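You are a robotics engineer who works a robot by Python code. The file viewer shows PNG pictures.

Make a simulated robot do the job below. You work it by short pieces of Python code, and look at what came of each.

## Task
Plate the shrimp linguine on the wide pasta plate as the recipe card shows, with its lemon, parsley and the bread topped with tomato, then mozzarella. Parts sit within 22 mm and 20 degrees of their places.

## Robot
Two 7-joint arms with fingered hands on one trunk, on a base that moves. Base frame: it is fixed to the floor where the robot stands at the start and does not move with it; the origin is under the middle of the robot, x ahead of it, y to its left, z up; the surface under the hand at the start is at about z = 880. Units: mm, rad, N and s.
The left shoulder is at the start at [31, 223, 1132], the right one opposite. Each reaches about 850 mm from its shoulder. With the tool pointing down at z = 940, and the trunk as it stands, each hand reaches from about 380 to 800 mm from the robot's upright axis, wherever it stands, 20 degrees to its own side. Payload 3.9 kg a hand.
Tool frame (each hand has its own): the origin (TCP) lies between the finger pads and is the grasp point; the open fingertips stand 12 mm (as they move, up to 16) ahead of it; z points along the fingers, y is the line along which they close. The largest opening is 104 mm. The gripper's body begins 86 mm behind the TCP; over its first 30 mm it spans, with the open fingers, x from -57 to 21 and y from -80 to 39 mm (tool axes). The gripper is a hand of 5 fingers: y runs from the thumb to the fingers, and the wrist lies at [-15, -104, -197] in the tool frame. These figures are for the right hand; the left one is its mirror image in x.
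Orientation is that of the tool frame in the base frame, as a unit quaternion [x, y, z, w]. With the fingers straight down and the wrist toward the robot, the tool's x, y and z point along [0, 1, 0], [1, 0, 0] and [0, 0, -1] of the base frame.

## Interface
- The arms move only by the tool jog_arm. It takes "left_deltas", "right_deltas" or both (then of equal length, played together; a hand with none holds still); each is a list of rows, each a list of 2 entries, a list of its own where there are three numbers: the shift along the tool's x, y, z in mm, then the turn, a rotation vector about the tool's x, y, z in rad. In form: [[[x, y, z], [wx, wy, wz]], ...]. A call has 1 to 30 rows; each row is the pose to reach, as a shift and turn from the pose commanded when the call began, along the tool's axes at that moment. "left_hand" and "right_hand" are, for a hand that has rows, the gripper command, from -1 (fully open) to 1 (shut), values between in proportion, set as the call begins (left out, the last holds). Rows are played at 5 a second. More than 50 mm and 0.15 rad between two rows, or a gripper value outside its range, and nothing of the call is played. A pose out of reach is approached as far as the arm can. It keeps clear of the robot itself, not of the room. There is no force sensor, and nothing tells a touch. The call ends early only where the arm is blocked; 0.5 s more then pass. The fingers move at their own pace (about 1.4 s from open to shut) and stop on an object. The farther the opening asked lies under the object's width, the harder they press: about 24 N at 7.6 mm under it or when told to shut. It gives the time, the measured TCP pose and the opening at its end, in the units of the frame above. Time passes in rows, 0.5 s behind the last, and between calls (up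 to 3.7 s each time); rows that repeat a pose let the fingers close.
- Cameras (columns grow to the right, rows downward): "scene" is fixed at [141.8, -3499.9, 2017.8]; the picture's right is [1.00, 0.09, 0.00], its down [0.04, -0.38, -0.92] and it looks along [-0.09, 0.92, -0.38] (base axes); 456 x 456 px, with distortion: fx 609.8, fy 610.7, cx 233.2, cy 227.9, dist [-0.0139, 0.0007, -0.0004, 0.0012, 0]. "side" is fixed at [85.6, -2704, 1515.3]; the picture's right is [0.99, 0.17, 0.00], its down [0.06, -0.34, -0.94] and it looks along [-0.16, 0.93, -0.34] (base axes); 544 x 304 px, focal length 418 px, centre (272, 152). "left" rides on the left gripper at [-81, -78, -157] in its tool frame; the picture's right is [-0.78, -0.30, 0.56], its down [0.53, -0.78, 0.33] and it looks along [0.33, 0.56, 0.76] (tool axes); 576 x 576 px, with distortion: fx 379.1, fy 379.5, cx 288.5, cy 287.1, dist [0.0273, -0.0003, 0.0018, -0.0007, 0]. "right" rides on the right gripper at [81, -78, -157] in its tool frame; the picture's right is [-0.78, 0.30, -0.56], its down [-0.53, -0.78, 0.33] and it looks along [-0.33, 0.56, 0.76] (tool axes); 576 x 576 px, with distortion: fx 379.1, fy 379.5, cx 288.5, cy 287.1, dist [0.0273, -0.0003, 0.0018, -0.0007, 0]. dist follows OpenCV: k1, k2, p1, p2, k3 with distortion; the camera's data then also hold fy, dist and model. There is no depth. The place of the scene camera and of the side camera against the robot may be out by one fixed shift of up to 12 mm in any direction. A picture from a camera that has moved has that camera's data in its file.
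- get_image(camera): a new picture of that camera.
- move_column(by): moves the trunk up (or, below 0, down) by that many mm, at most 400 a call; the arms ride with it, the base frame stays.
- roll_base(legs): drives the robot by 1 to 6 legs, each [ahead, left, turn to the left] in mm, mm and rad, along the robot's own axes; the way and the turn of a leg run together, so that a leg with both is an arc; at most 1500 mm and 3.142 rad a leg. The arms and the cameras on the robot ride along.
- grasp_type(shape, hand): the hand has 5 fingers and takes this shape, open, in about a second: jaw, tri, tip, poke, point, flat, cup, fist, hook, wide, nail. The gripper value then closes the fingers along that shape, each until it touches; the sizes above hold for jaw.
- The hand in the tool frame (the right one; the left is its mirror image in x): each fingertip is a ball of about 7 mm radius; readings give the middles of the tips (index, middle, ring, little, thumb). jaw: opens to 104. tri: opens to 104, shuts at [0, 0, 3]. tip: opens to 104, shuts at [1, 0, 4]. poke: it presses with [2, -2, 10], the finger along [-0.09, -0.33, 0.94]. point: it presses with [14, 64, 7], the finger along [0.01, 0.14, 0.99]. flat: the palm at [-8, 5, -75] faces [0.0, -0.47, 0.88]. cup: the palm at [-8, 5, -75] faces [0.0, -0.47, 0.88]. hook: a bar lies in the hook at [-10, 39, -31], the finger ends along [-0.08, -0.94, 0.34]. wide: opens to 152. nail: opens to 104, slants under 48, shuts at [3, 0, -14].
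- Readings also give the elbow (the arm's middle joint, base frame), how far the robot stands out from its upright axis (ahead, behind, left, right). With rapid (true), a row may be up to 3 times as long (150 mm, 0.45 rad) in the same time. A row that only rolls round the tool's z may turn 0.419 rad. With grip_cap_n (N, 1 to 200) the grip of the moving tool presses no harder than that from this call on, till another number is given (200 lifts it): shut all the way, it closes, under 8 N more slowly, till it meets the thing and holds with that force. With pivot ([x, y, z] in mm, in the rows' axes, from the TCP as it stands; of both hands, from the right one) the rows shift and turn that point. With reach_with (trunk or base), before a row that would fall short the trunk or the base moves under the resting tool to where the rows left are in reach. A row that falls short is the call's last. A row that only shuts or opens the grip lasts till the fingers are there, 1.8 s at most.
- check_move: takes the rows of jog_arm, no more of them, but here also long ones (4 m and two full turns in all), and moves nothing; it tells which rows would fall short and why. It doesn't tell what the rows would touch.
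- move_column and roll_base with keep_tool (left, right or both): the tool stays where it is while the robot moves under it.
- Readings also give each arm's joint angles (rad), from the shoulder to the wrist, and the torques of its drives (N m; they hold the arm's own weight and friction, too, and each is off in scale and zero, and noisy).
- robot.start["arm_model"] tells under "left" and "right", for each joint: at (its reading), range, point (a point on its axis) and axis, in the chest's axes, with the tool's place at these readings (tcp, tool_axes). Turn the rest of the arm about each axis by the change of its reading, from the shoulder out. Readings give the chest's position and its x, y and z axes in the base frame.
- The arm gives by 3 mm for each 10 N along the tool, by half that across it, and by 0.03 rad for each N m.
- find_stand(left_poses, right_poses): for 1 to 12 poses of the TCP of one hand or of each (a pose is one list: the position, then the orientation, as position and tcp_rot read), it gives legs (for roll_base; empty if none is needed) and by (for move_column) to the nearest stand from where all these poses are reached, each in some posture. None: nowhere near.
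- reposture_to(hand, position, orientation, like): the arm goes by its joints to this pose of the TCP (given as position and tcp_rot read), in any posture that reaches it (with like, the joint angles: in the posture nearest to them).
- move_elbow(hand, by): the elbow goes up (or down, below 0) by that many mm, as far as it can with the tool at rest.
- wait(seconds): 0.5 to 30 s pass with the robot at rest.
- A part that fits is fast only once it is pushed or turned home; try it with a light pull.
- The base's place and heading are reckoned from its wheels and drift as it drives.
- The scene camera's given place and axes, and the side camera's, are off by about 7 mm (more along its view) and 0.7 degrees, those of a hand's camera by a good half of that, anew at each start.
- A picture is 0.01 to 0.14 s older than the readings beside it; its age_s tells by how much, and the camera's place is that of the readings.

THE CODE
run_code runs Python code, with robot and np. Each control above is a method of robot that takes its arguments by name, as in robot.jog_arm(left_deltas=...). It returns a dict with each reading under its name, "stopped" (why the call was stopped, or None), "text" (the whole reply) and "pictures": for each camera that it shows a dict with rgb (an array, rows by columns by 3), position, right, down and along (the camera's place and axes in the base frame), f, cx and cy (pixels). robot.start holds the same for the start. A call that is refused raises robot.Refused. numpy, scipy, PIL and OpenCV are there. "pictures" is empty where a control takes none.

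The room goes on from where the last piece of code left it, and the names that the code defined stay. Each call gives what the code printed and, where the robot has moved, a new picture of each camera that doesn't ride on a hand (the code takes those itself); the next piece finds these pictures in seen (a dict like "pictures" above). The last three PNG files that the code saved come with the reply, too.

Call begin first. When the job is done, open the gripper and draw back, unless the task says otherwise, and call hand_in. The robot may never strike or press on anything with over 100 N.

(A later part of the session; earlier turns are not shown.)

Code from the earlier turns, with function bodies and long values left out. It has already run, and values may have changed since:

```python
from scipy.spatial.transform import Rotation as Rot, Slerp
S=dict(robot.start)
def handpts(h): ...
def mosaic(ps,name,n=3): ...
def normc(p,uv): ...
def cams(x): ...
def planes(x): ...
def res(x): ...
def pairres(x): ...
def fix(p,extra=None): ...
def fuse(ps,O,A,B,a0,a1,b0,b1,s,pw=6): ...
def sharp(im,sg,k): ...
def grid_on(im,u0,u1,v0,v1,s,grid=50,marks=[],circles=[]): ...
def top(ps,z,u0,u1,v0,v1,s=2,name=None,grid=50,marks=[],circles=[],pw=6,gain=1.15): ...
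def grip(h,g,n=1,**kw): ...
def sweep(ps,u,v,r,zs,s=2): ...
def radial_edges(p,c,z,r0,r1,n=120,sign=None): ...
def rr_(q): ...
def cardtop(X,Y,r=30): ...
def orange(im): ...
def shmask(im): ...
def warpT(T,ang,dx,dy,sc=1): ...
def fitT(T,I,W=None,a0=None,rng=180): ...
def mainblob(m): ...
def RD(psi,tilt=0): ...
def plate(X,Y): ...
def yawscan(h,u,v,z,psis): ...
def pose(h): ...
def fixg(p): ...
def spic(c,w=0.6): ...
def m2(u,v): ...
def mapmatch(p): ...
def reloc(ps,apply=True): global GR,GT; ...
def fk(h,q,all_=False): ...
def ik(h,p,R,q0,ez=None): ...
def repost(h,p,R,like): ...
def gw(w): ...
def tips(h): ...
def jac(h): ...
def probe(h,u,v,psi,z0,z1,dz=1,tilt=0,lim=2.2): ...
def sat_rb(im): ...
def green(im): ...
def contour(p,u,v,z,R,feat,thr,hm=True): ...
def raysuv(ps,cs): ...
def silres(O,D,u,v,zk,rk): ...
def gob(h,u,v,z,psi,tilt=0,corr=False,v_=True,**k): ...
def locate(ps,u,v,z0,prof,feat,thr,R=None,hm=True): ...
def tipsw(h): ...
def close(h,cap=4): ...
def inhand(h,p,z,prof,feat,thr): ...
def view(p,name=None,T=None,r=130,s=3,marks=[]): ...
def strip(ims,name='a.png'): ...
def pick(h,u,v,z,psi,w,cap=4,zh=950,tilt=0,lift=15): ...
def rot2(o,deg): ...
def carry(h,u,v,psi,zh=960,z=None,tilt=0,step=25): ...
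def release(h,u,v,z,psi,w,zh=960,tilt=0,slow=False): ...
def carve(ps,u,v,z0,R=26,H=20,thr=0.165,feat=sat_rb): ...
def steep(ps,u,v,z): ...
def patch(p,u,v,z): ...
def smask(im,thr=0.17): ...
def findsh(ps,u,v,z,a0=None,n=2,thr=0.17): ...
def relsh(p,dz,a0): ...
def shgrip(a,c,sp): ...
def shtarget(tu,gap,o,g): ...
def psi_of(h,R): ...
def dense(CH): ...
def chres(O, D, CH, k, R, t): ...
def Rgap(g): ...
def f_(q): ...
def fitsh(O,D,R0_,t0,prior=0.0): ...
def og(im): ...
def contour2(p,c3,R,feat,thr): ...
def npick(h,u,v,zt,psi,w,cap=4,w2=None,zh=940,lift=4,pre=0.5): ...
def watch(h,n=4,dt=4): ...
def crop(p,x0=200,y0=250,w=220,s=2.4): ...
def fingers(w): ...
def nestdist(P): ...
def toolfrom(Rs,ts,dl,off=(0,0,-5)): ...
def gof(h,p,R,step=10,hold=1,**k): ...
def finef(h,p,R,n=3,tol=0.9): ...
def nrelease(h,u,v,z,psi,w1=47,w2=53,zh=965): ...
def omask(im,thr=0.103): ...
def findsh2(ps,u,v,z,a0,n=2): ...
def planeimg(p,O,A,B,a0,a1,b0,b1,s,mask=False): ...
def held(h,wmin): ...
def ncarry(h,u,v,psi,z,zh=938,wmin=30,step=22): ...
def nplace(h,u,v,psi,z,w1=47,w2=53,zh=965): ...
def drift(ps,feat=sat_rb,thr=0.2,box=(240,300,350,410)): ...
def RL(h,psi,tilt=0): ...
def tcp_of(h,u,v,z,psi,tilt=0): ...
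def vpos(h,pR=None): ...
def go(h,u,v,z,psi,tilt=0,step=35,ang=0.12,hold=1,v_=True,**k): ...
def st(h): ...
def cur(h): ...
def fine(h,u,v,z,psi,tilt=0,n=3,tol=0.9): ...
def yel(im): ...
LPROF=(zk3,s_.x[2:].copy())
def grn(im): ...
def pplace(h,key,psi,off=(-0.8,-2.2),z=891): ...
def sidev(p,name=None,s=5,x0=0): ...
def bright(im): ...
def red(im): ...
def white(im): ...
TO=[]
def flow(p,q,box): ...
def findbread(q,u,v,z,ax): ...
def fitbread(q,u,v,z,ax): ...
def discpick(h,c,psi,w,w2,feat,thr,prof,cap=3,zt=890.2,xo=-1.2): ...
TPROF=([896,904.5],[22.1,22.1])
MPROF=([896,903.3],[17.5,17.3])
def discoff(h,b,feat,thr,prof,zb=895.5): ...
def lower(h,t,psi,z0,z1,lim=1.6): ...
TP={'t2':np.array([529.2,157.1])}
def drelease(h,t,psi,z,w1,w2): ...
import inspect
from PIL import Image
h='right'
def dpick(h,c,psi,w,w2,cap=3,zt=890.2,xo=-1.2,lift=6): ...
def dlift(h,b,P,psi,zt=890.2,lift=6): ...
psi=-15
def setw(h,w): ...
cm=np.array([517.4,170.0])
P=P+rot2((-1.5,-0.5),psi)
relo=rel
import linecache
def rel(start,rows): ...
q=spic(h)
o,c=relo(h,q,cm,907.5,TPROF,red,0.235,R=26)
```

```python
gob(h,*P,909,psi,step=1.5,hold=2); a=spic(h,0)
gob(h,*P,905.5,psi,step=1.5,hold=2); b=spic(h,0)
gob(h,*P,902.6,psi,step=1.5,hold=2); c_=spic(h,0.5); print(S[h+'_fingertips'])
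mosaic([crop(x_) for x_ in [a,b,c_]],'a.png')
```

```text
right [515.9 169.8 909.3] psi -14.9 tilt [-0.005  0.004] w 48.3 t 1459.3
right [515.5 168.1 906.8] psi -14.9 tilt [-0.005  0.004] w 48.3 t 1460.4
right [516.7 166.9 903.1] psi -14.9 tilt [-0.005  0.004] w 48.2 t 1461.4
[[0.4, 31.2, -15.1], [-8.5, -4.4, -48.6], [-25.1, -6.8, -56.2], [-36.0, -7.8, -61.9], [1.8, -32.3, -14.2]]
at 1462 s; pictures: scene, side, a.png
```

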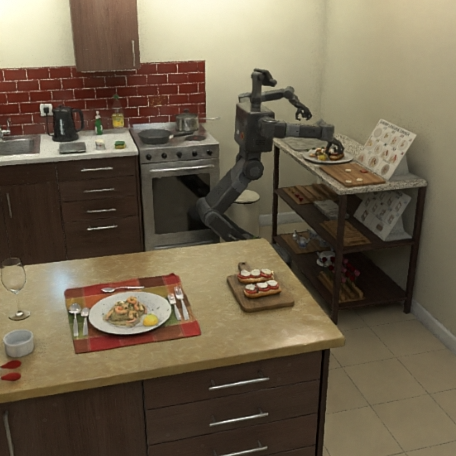

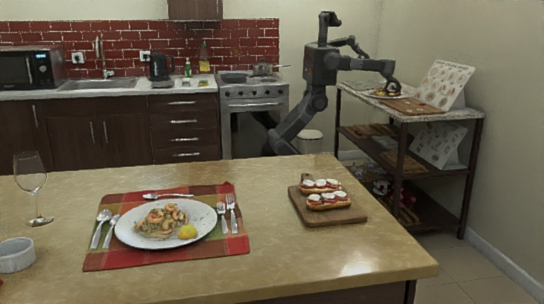

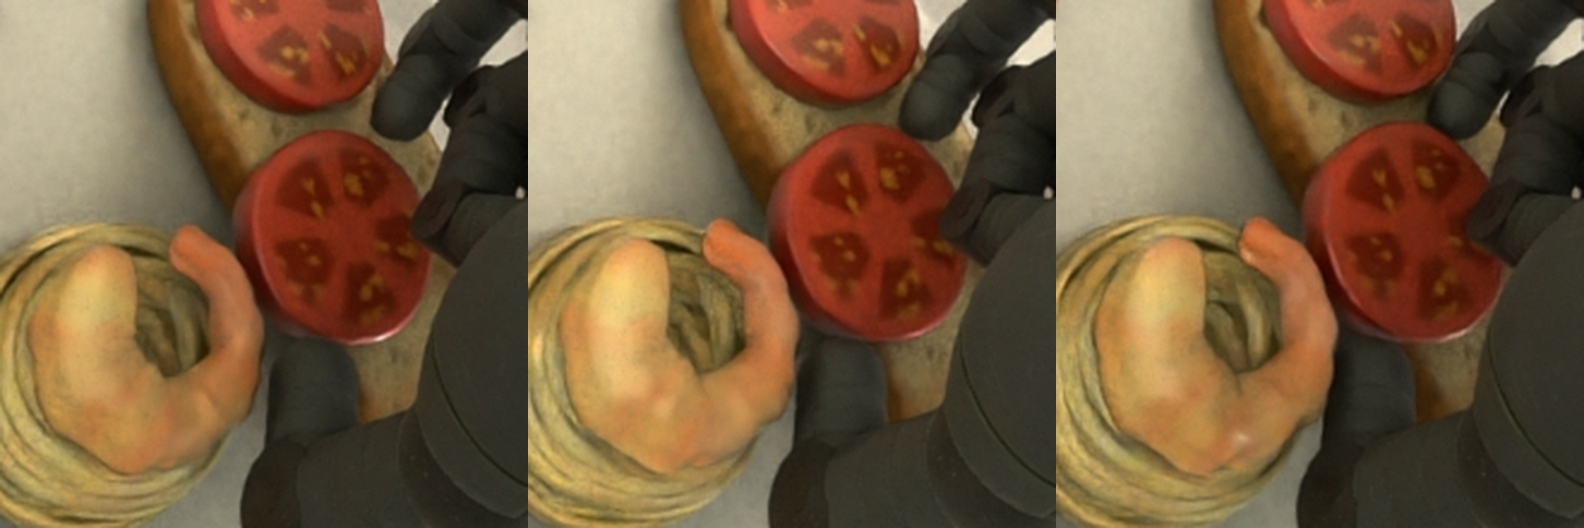

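```python
gob(h,*P,901.8,psi,step=1.5,hold=2)
close(h,3); st(h); b=spic(h,0)
assert S[h+'_grip_width']<44
gob(h,*P,906.5,psi,step=1.5,hold=2); c_=spic(h); ws=watch(h,1,2)
print([flow(b,x_,(230,300,326,396)) for x_ in [c_]+ws])
mosaic([crop(x_) for x_ in [b,c_]+ws],'a.png')
o=discoff(h,b,red,0.235,TPROF,zb=907.5)
```

```text
right [516.7 167.2 903.2] psi -14.9 tilt [-0.003  0.005] w 48.7 t 1462.7
w 43.1 1463.8
w 43.1 1464.2
[[0.8, 28.9, -14.4], [-7.9, -2.2, -53.5], [-25.5, -6.5, -61.4], [-36.2, -6.8, -65.7], [0.6, -29.4, -14.8]]
right [516.2 168.8 901.5] psi -14.9 tilt [-0.005  0.004] w 43.1 t 1464.2
right [515.8 169.1 907.7] psi -14.9 tilt [-0.005  0.004] w 43.0 t 1465.5
1468.1 43.0 [0.8, 28.9, -14.4] [0.6, -29.4, -14.8]
[array([-0.3,  0.4]), array([-0.3,  0.5])]
located [516.7 169.4] n 64 med 0.62
in hand [0.3 0.8]
at 1468 s; pictures: scene, side, a.png
```

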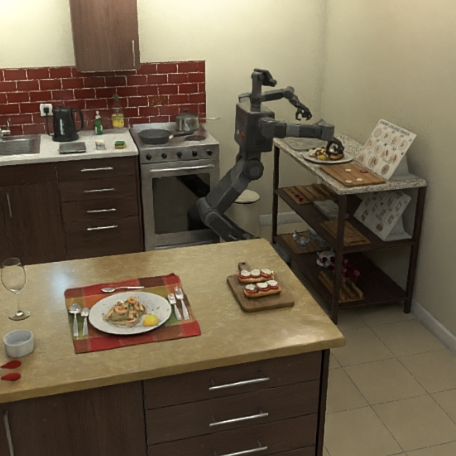

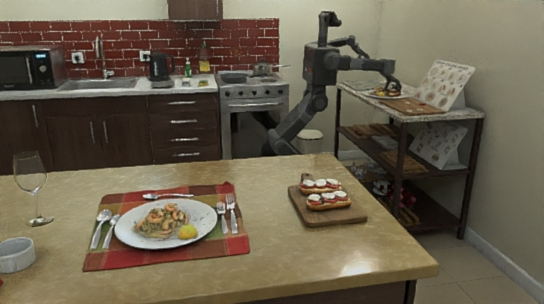

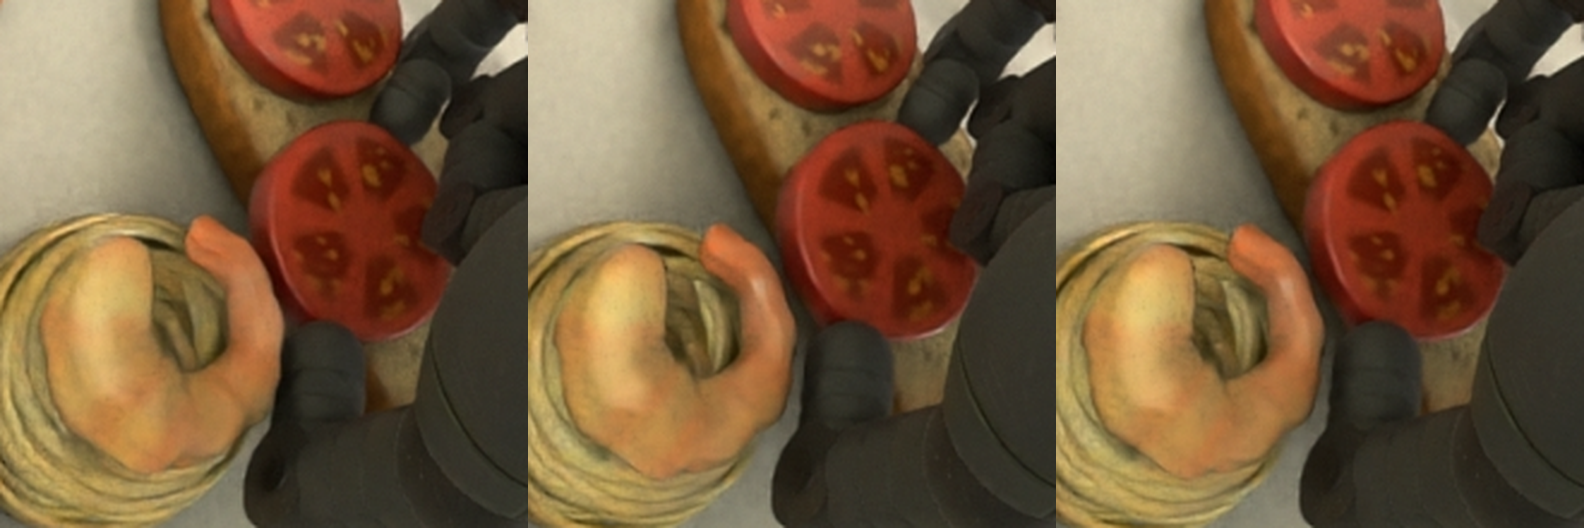

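```python
t=P+np.array([11.2,-14.4])
gob(h,*t,907,psi,step=4,hold=2); a=spic(h)
z=lower(h,t,psi,905,902); st(h); b=spic(h)
mosaic([crop(x_) for x_ in [a,b]],'a.png')
top(b,916.5,470,620,90,240,s=5,name='b.png',grid=10,circles=[(527.5,155.3,22.3),(563.5,186.2,22.3)])
```

```text
right [527.1 154.  907.2] psi -14.9 tilt [-0.005  0.004] w 43.0 t 1469.6
905.0 0.1 | 904.0 0.7 | 903.0 -0.3 | 902.0 0.0 | 
right [526.  153.8 902. ] psi -14.9 tilt [-0.005  0.004] w 43.0 t 1473.9
at 1475 s; pictures: scene, side, a.png, b.png
```

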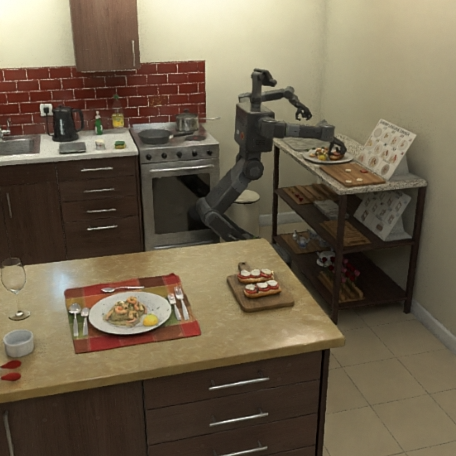

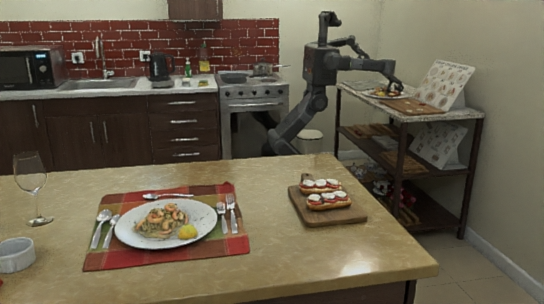

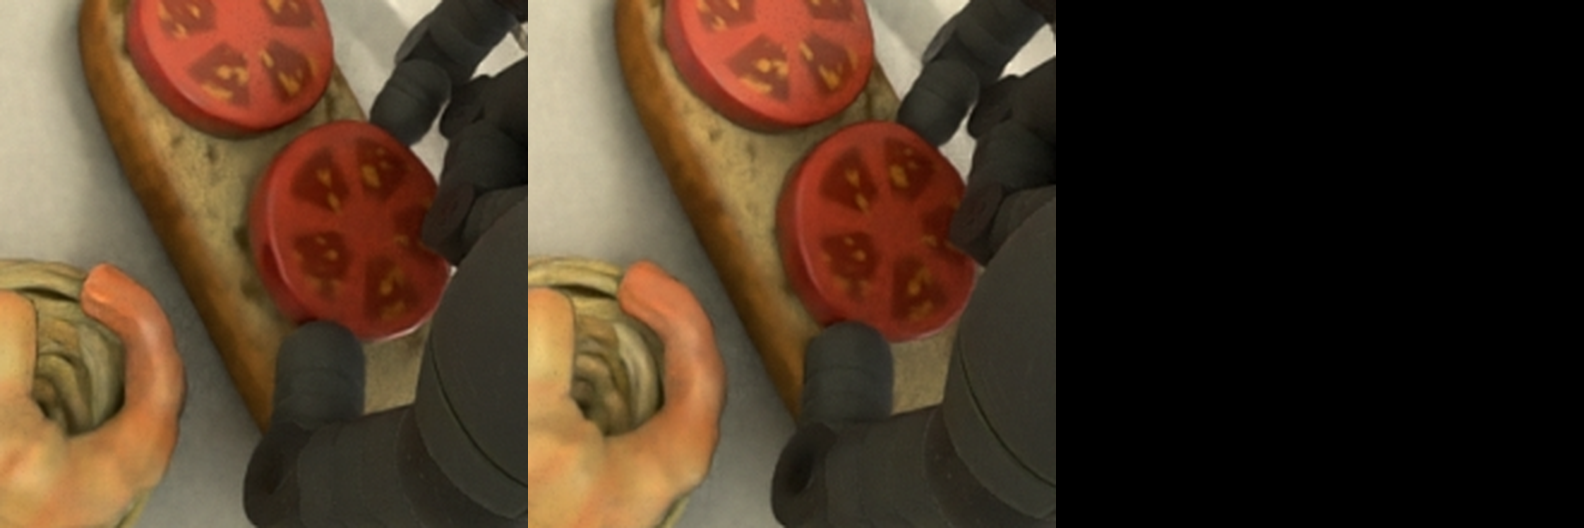

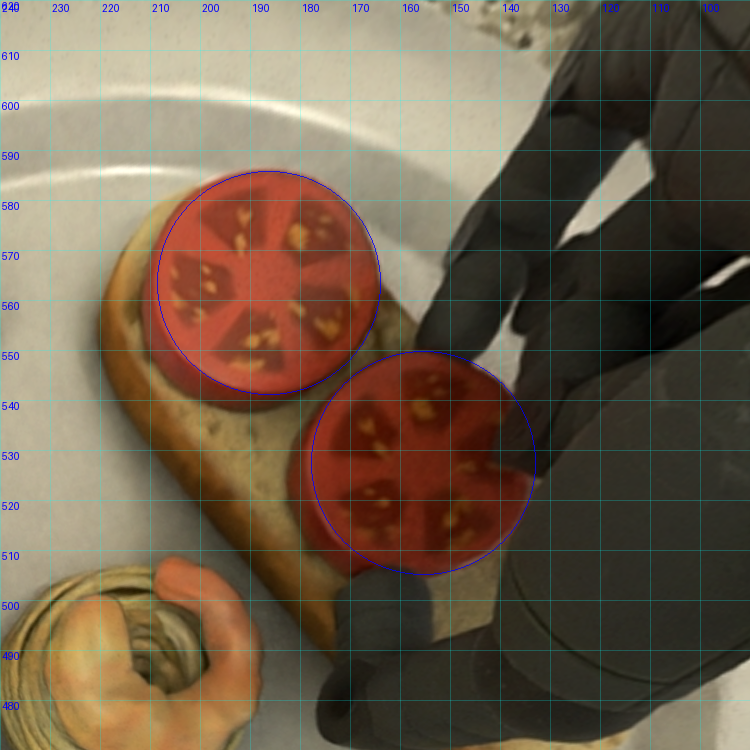

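```python
def rel2(h,t,psi,z,w):
    gob(h,*t,z,psi,step=1.5,hold=2,v_=False)
    grip(h,gw(w),4); a=spic(h,0); st(h); print(S[h+'_fingertips'])
    gob(h,*t,z+5,psi,step=1.2,hold=2,v_=False); b=spic(h,0)
    gob(h,*t,z+14,psi,step=2,hold=2,v_=False); c=spic(h,0)
    gob(h,*t,z+30,psi,step=4,hold=0,v_=False);gob(h,*t,970,psi,step=10,v_=False); d=spic(h)
    mosaic([crop(x_) for x_ in [a,b,c]],'a.png')
    return a,b,c,d
a,b,c_,d=rel2(h,t,psi,902.3,48)
top(d,916.5,450,620,70,240,s=5,name='b.png',grid=10,circles=[(527.5,155.3,22.3),(563.5,186.2,22.3)])
```

```text
right [526.5 155.4 904.1] psi -14.9 tilt [-0.003  0.005] w 47.5 t 1476.6
[[1.2, 31.5, -13.5], [-7.9, -2.2, -53.5], [-25.5, -6.5, -61.4], [-36.2, -6.8, -65.7], [0.8, -30.5, -14.9]]
at 1483 s; pictures: scene, side, a.png, b.png
```

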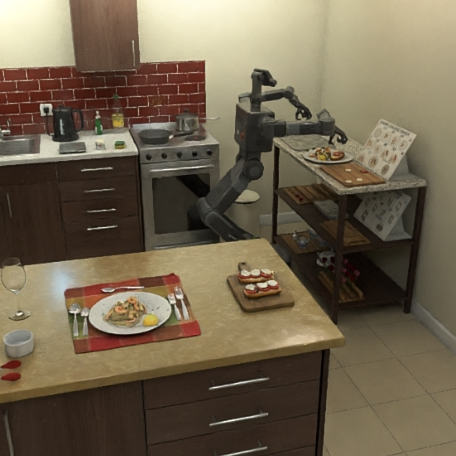

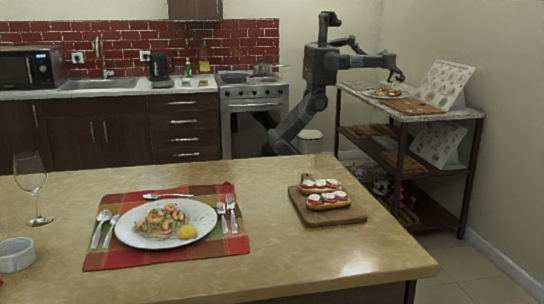

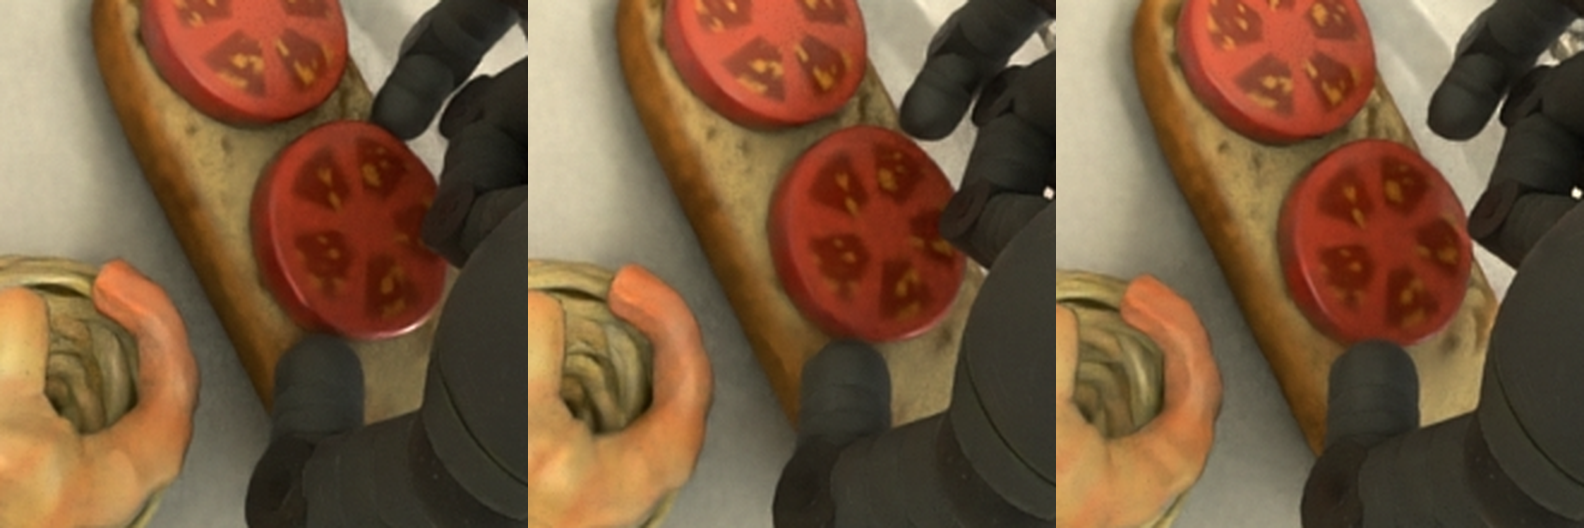

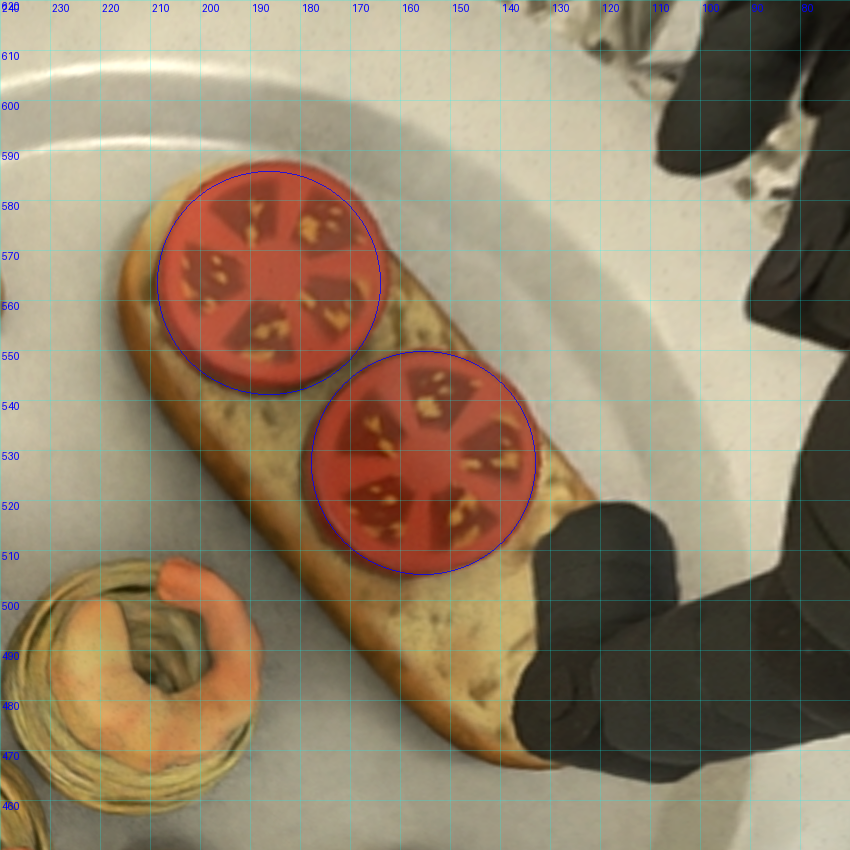

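```python
print(LPROF)
psi=-55
gob(h,520,60,970,-40,v_=False,hold=0)
c0=TO[2].copy()
P=c0+rot2((0.7,-1.6),psi)
gob(h,*P,960,psi,hold=2); setw(h,48)
gob(h,*P,925,psi,step=8,hold=2); fine(h,*P,925,psi); q=spic(h)
o,c=relo(h,q,c0,895.5,TPROF,red,0.235,R=28)
Image.fromarray(q['rgb']).resize((1152,1152),Image.LANCZOS).save('c.png')
```

```text
([894.5, 899, 904, 909, 914, 919, 923], array([24.45784178, 25.61044738, 24.7749628 , 23.22864661, 20.19891281,
       15.88260158, 11.44942101]))
right [ 554.2 -175.1  959.2] psi -55.1 tilt [-0.004 -0.002] w 47.8 t 1486.8
setw 47.8 [1.2, 31.5, -13.5] [1.2, -31.7, -13.7]
right [ 554.9 -176.6  925.5] psi -55.1 tilt [-0.004 -0.002] w 47.8 t 1489.2
located [ 555.3 -172.6] n 61 med 0.65
rel [-2.2  2.3] z 924.1
at 1492 s; pictures: scene, side, c.png
```

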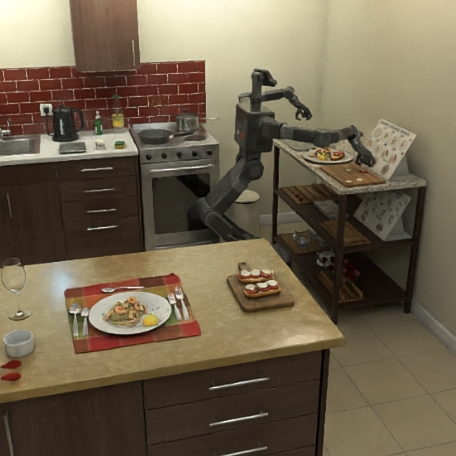

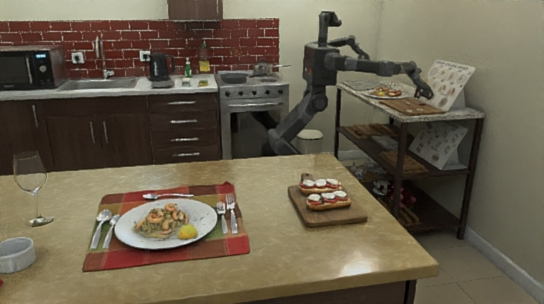

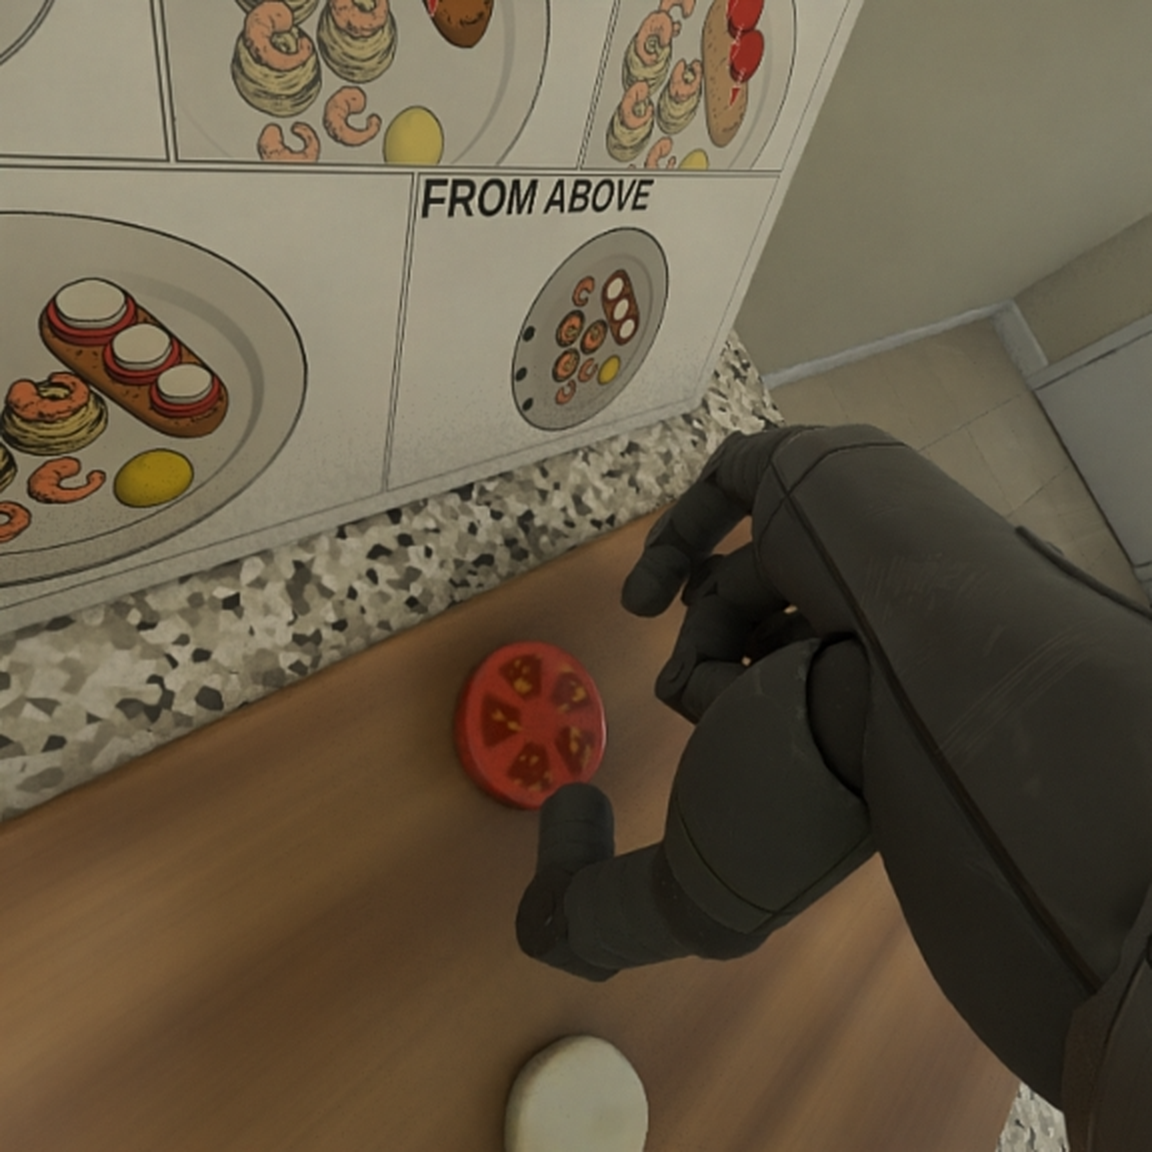

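```python
def align(h,P,psi,z,c0,z0,prof,feat,thr,R,want=(-0.7,1.5),n=3,tol=1.0):
    for i in range(n):
        gob(h,*P,z,psi,step=4 if i==0 else 2,hold=2,v_=False); q=spic(h)
        o,c=relo(h,q,c0,z0,prof,feat,thr,R=R); e=o-np.array(want)
        if np.abs(e[0])<tol and abs(e[1])<1.8*tol: break
        if np.abs(e).max()>6: raise RuntimeError('far off')
        P=P+rot2(0.7*e,psi)
    return P,q
P=P+rot2((-1.0,0.4),psi)
P,q=align(h,P,psi,901,c0,895.5,TPROF,red,0.235,28)
mosaic([crop(q)],'a.png')
```

```text
located [ 556.  -172.8] n 66 med 0.3
rel [0.5 2.8] z 900.1
located [ 555.  -173.6] n 62 med 0.39
rel [-0.2  0.1] z 900.9
at 1495 s; pictures: scene, side, a.png
```

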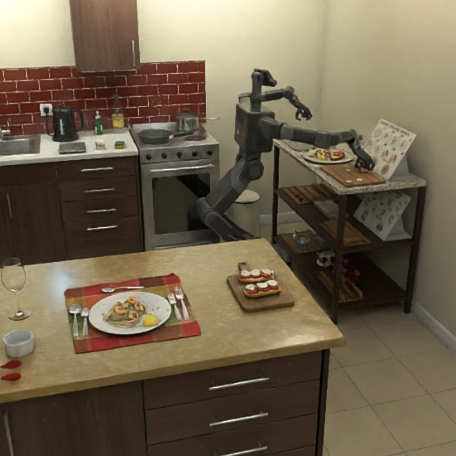

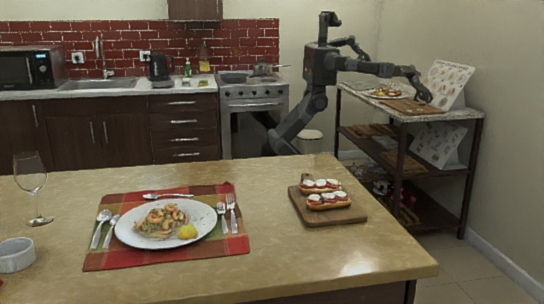

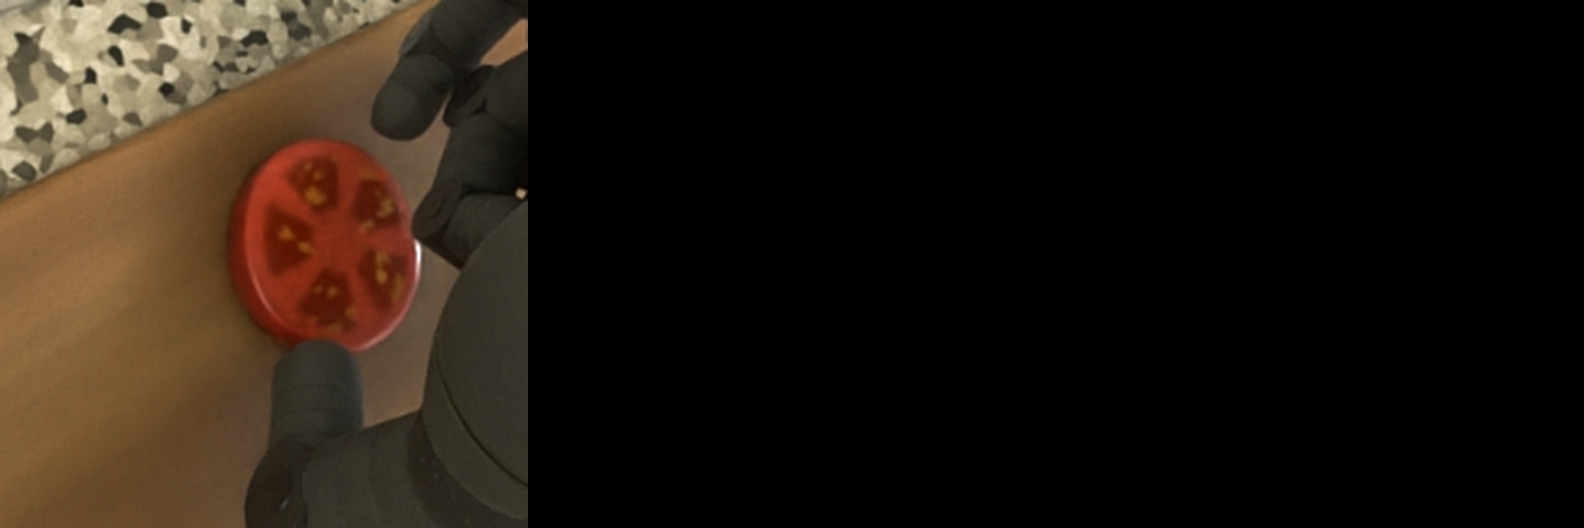

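```python
P=P+rot2((0,-0.7),psi)
gob(h,*P,893,psi,step=1.5,hold=2)
gob(h,*P,889.5,psi,step=1.2,hold=2); a=spic(h,0)
close(h,3); st(h); b=spic(h,0)
if S[h+'_grip_width']<44:
    ws=dlift(h,b,P,psi)
    mosaic([crop(x_) for x_ in [a,b,ws[-1]]],'a.png')
    o=discoff(h,b,red,0.235,TPROF)
else: mosaic([crop(x_) for x_ in [a,b]],'a.png')
```

```text
right [ 554.3 -174.8  894. ] psi -55.1 tilt [-0.004 -0.002] w 47.8 t 1497.0
right [ 553.6 -174.6  890.5] psi -55.1 tilt [-0.004 -0.002] w 47.9 t 1498.1
w 42.2 1499.0
w 41.7 1499.4
[[2.0, 27.4, -14.4], [-7.6, -3.4, -53.1], [-24.8, -6.9, -60.7], [-35.4, -6.8, -65.8], [1.6, -29.4, -15.2]]
right [ 555.  -175.4  889.6] psi -55.1 tilt [-0.002 -0.004] w 41.7 t 1499.4
right [ 553.2 -174.4  896.4] psi -55.1 tilt [-0.004 -0.002] w 41.1 t 1501.2
1504.8 41.1 [2.2, 27.5, -14.0] [1.2, -28.7, -14.1]
1507.8 42.1 [2.2, 27.5, -14.0] [1.0, -29.2, -15.4]
[-0.5  0.1] [-0.5  1.2] [ 0.2 -0.3] located [ 556.1 -173.8] n 63 med 0.72
in hand [-0.7  1.8]
at 1508 s; pictures: scene, side, a.png
```

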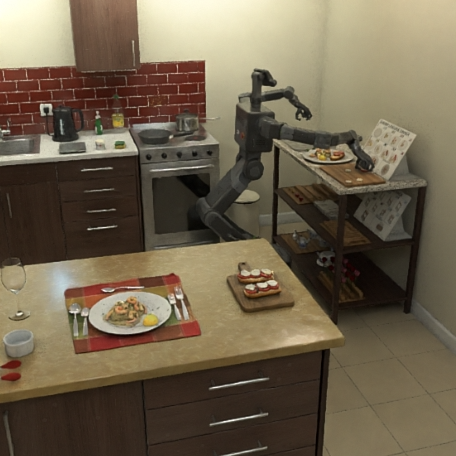

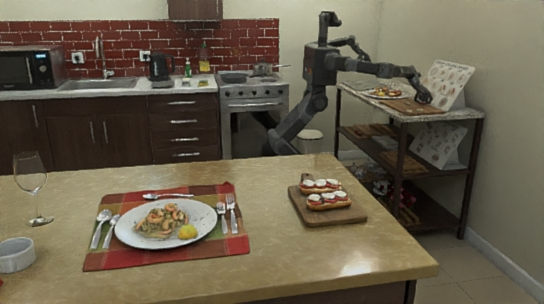

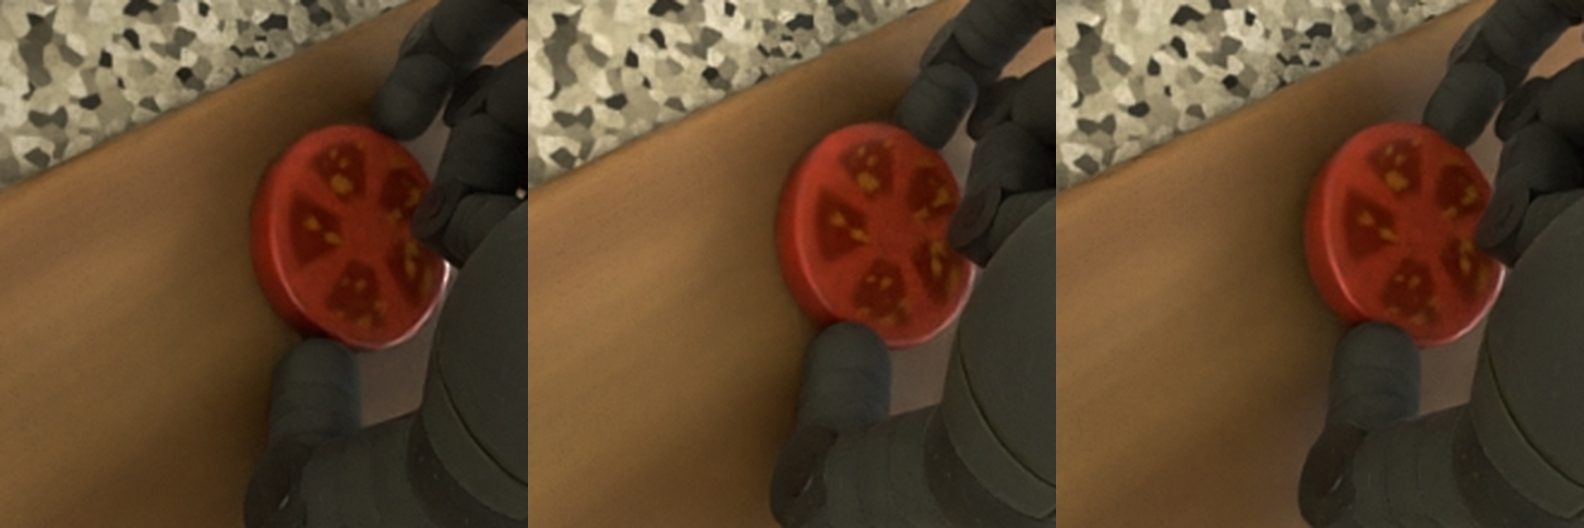

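```python
psi=-50
goal=np.array([491.2,124.9]); t=goal-rot2((-0.7,1.2),psi)
q=ncarry(h,*t,psi,908,zh=940,wmin=38)
gob(h,*t,909,psi,step=2,hold=2); a=spic(h)
Image.fromarray(a['rgb']).resize((1152,1152),Image.LANCZOS).save('a.png')
top(a,916.5,450,620,70,240,s=5,name='b.png',grid=10,circles=[(527.5,155.3,22.3),(563.5,186.2,22.3),(*goal,22.3)])
```

```text
right [490.5 123.6 913.7] psi -50.0 tilt [-0.004 -0.001] w 42.1 t 1516.0
right [491.  122.7 909. ] psi -50.0 tilt [-0.004 -0.001] w 42.1 t 1517.1
at 1518 s; pictures: scene, side, a.png, b.png
```

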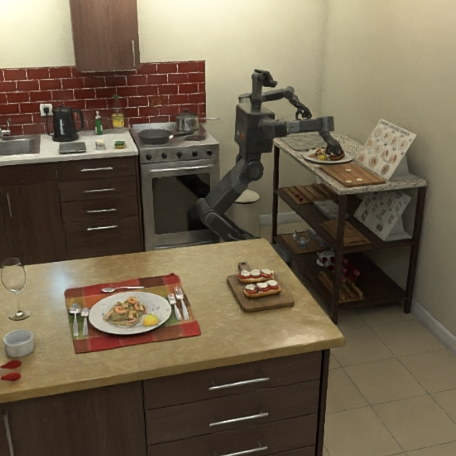

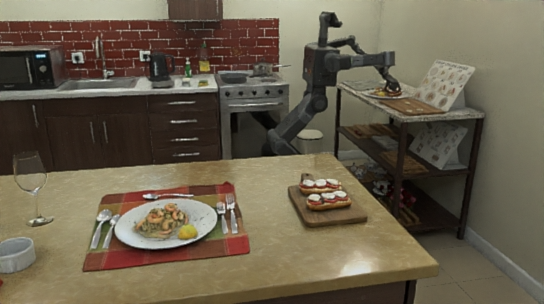

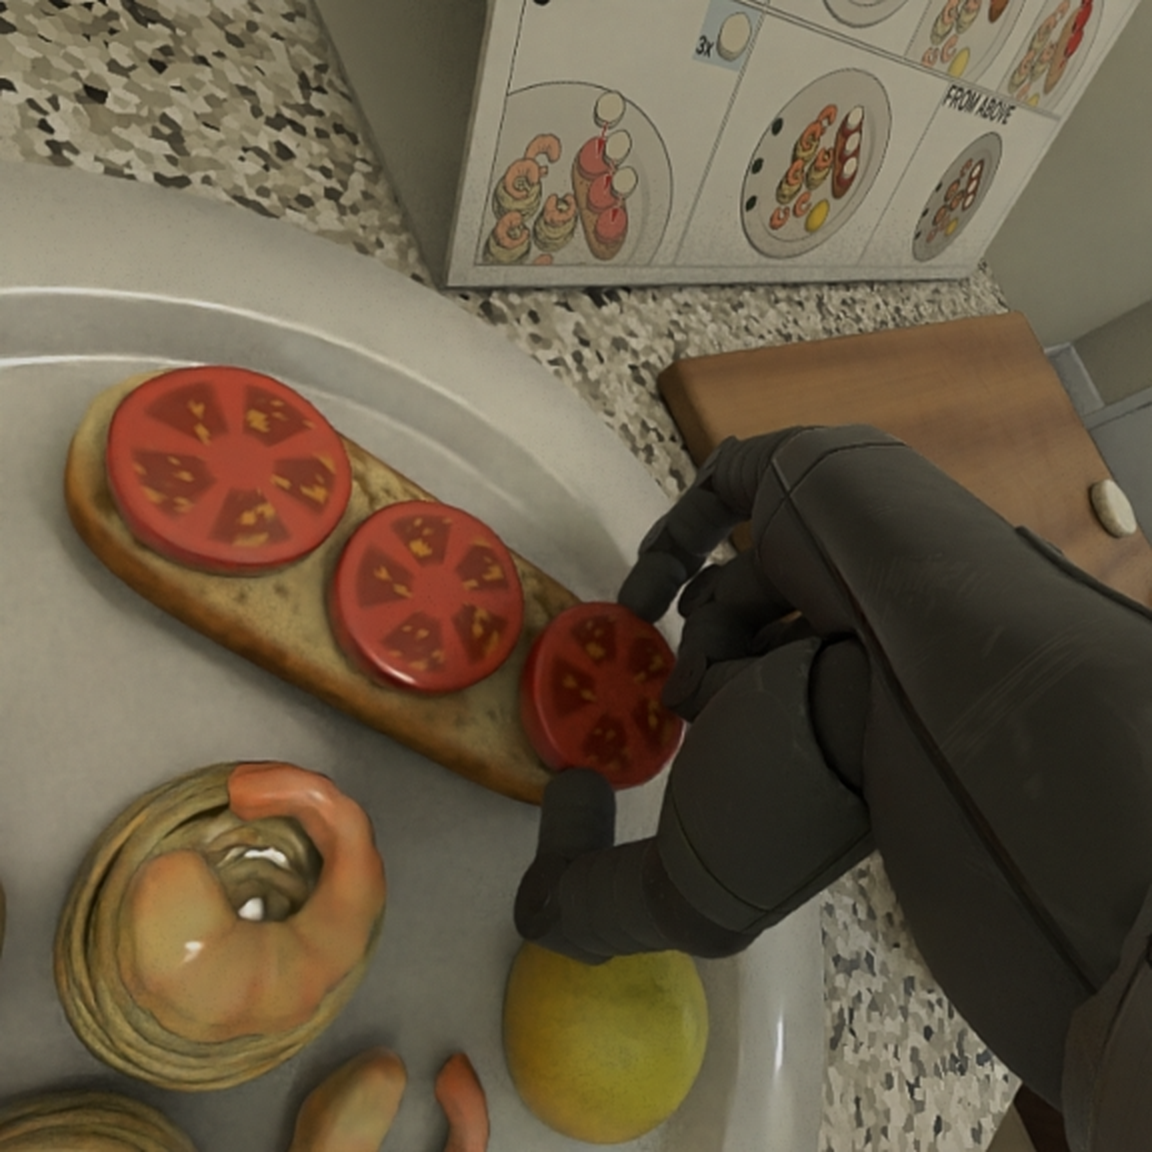

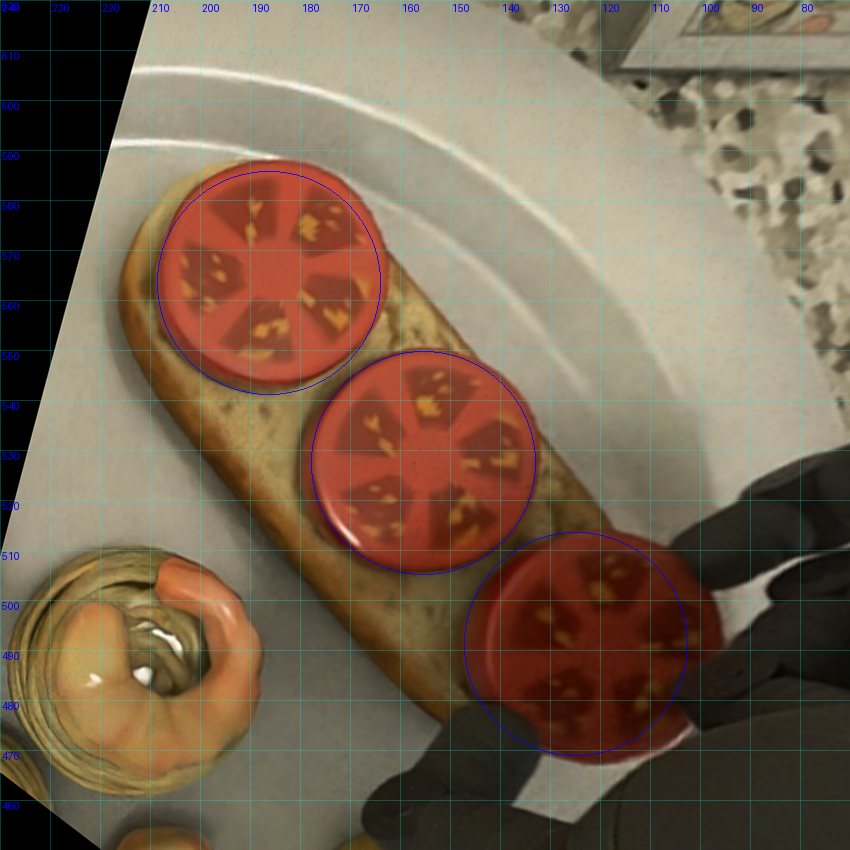

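```python
t=t+np.array([0.3,1.0])
z=lower(h,t,psi,906,902); st(h); b=spic(h)
im1=top(b,916.5,450,620,70,240,s=4,grid=10,circles=[(527.5,155.3,22.3),(563.5,186.2,22.3),(*goal,22.3)])
assert z<=903
a,b,c_,d=rel2(h,t,psi,902.2,48)
im2=top(d,916.5,450,620,70,240,s=4,grid=10,circles=[(527.5,155.3,22.3),(563.5,186.2,22.3),(*goal,22.3)])
Image.fromarray(np.hstack([im1,im2])).save('b.png')
```

```text
906.0 0.5 | 905.0 0.5 | 904.0 -0.3 | 903.0 -0.4 | 902.0 0.2 | 
right [491.  124.  902.2] psi -50.1 tilt [-0.001 -0.004] w 42.1 t 1522.1
right [489.9 123.9 902.1] psi -50.0 tilt [-0.001 -0.006] w 45.3 t 1524.8
[[1.2, 29.8, -14.1], [-7.6, -3.4, -53.1], [-25.4, -5.2, -61.1], [-35.4, -6.8, -65.8], [1.8, -30.5, -13.6]]
at 1532 s; pictures: scene, side, a.png, b.png
```

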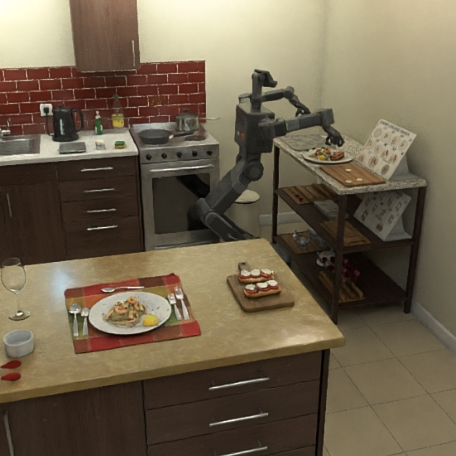

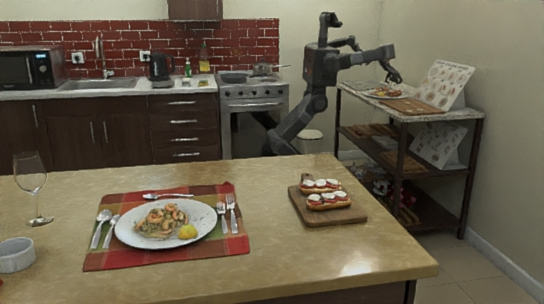

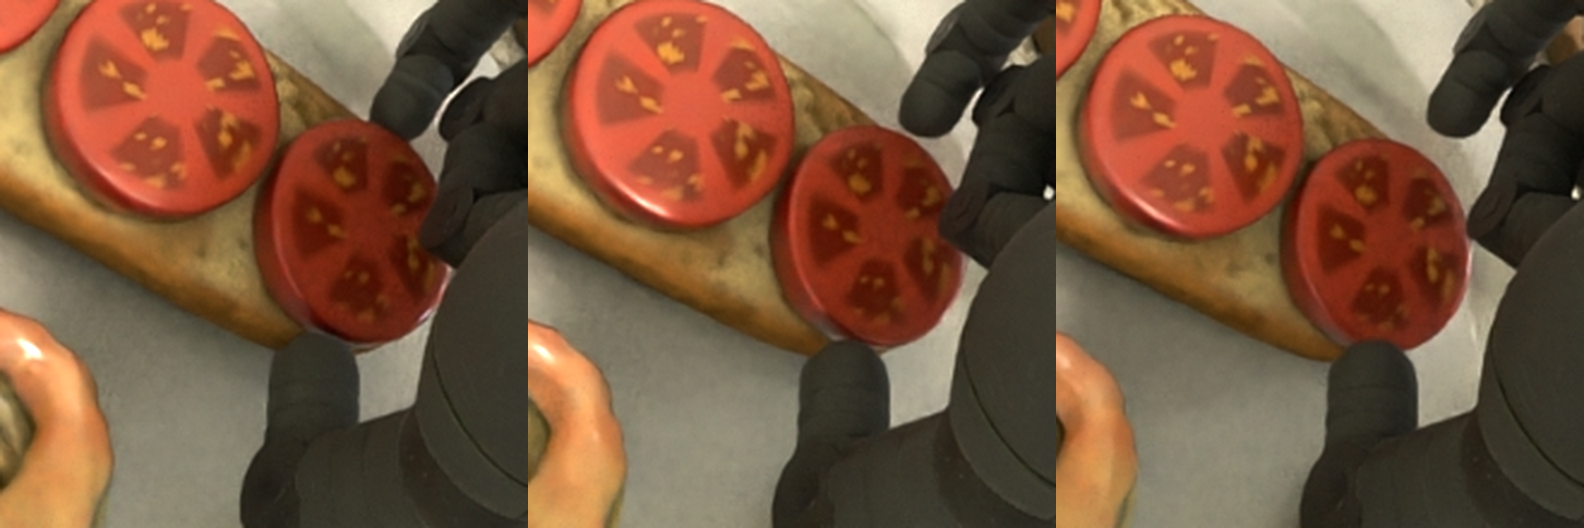

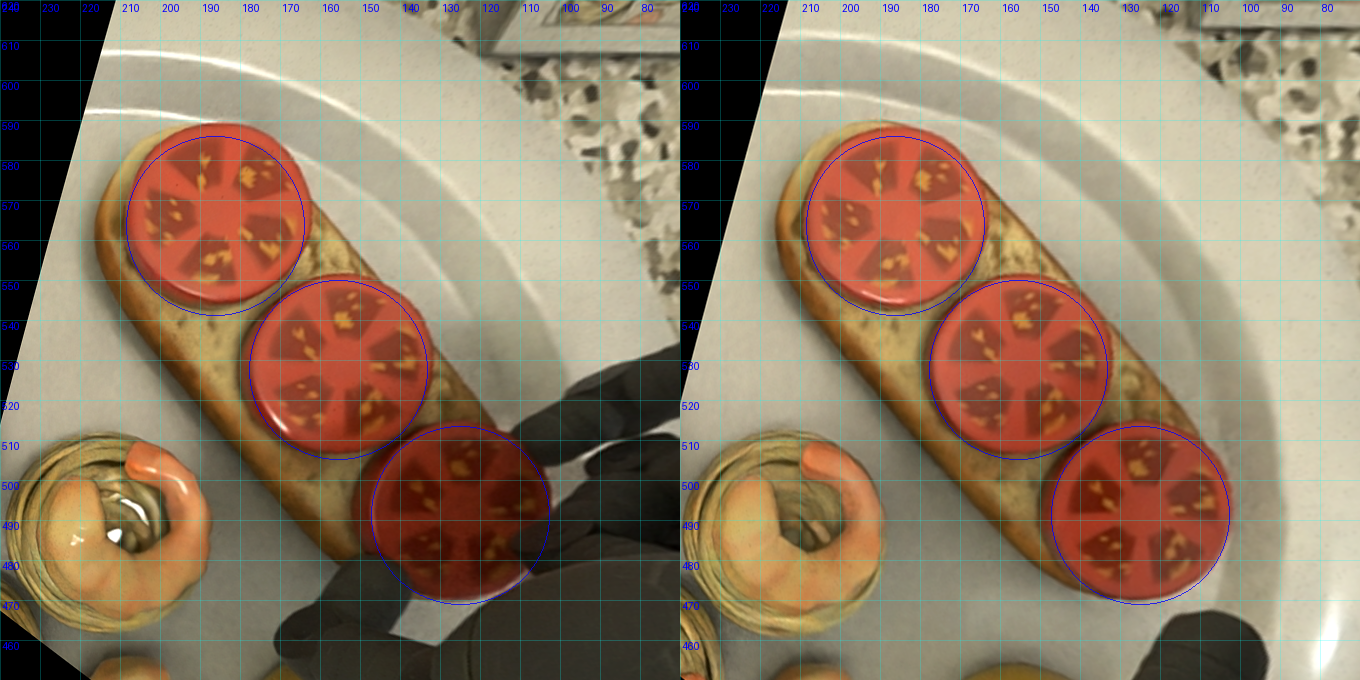

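```python
gob(h,540,120,1000,-10,tilt=28,hold=2); q1=spic(h)
top(q1,916.5,450,620,70,240,s=5,name='b.png',grid=10,circles=[(*TP[k],22.3) for k in TP])
print(MPROF,TPROF)
```

```text
right [538.5 119.3 999.8] psi -9.8 tilt [-0.466  0.082] w 48.3 t 1534.3
([896, 903.3], [17.5, 17.3]) ([896, 904.5], [22.1, 22.1])
at 1535 s; pictures: scene, side, b.png
```

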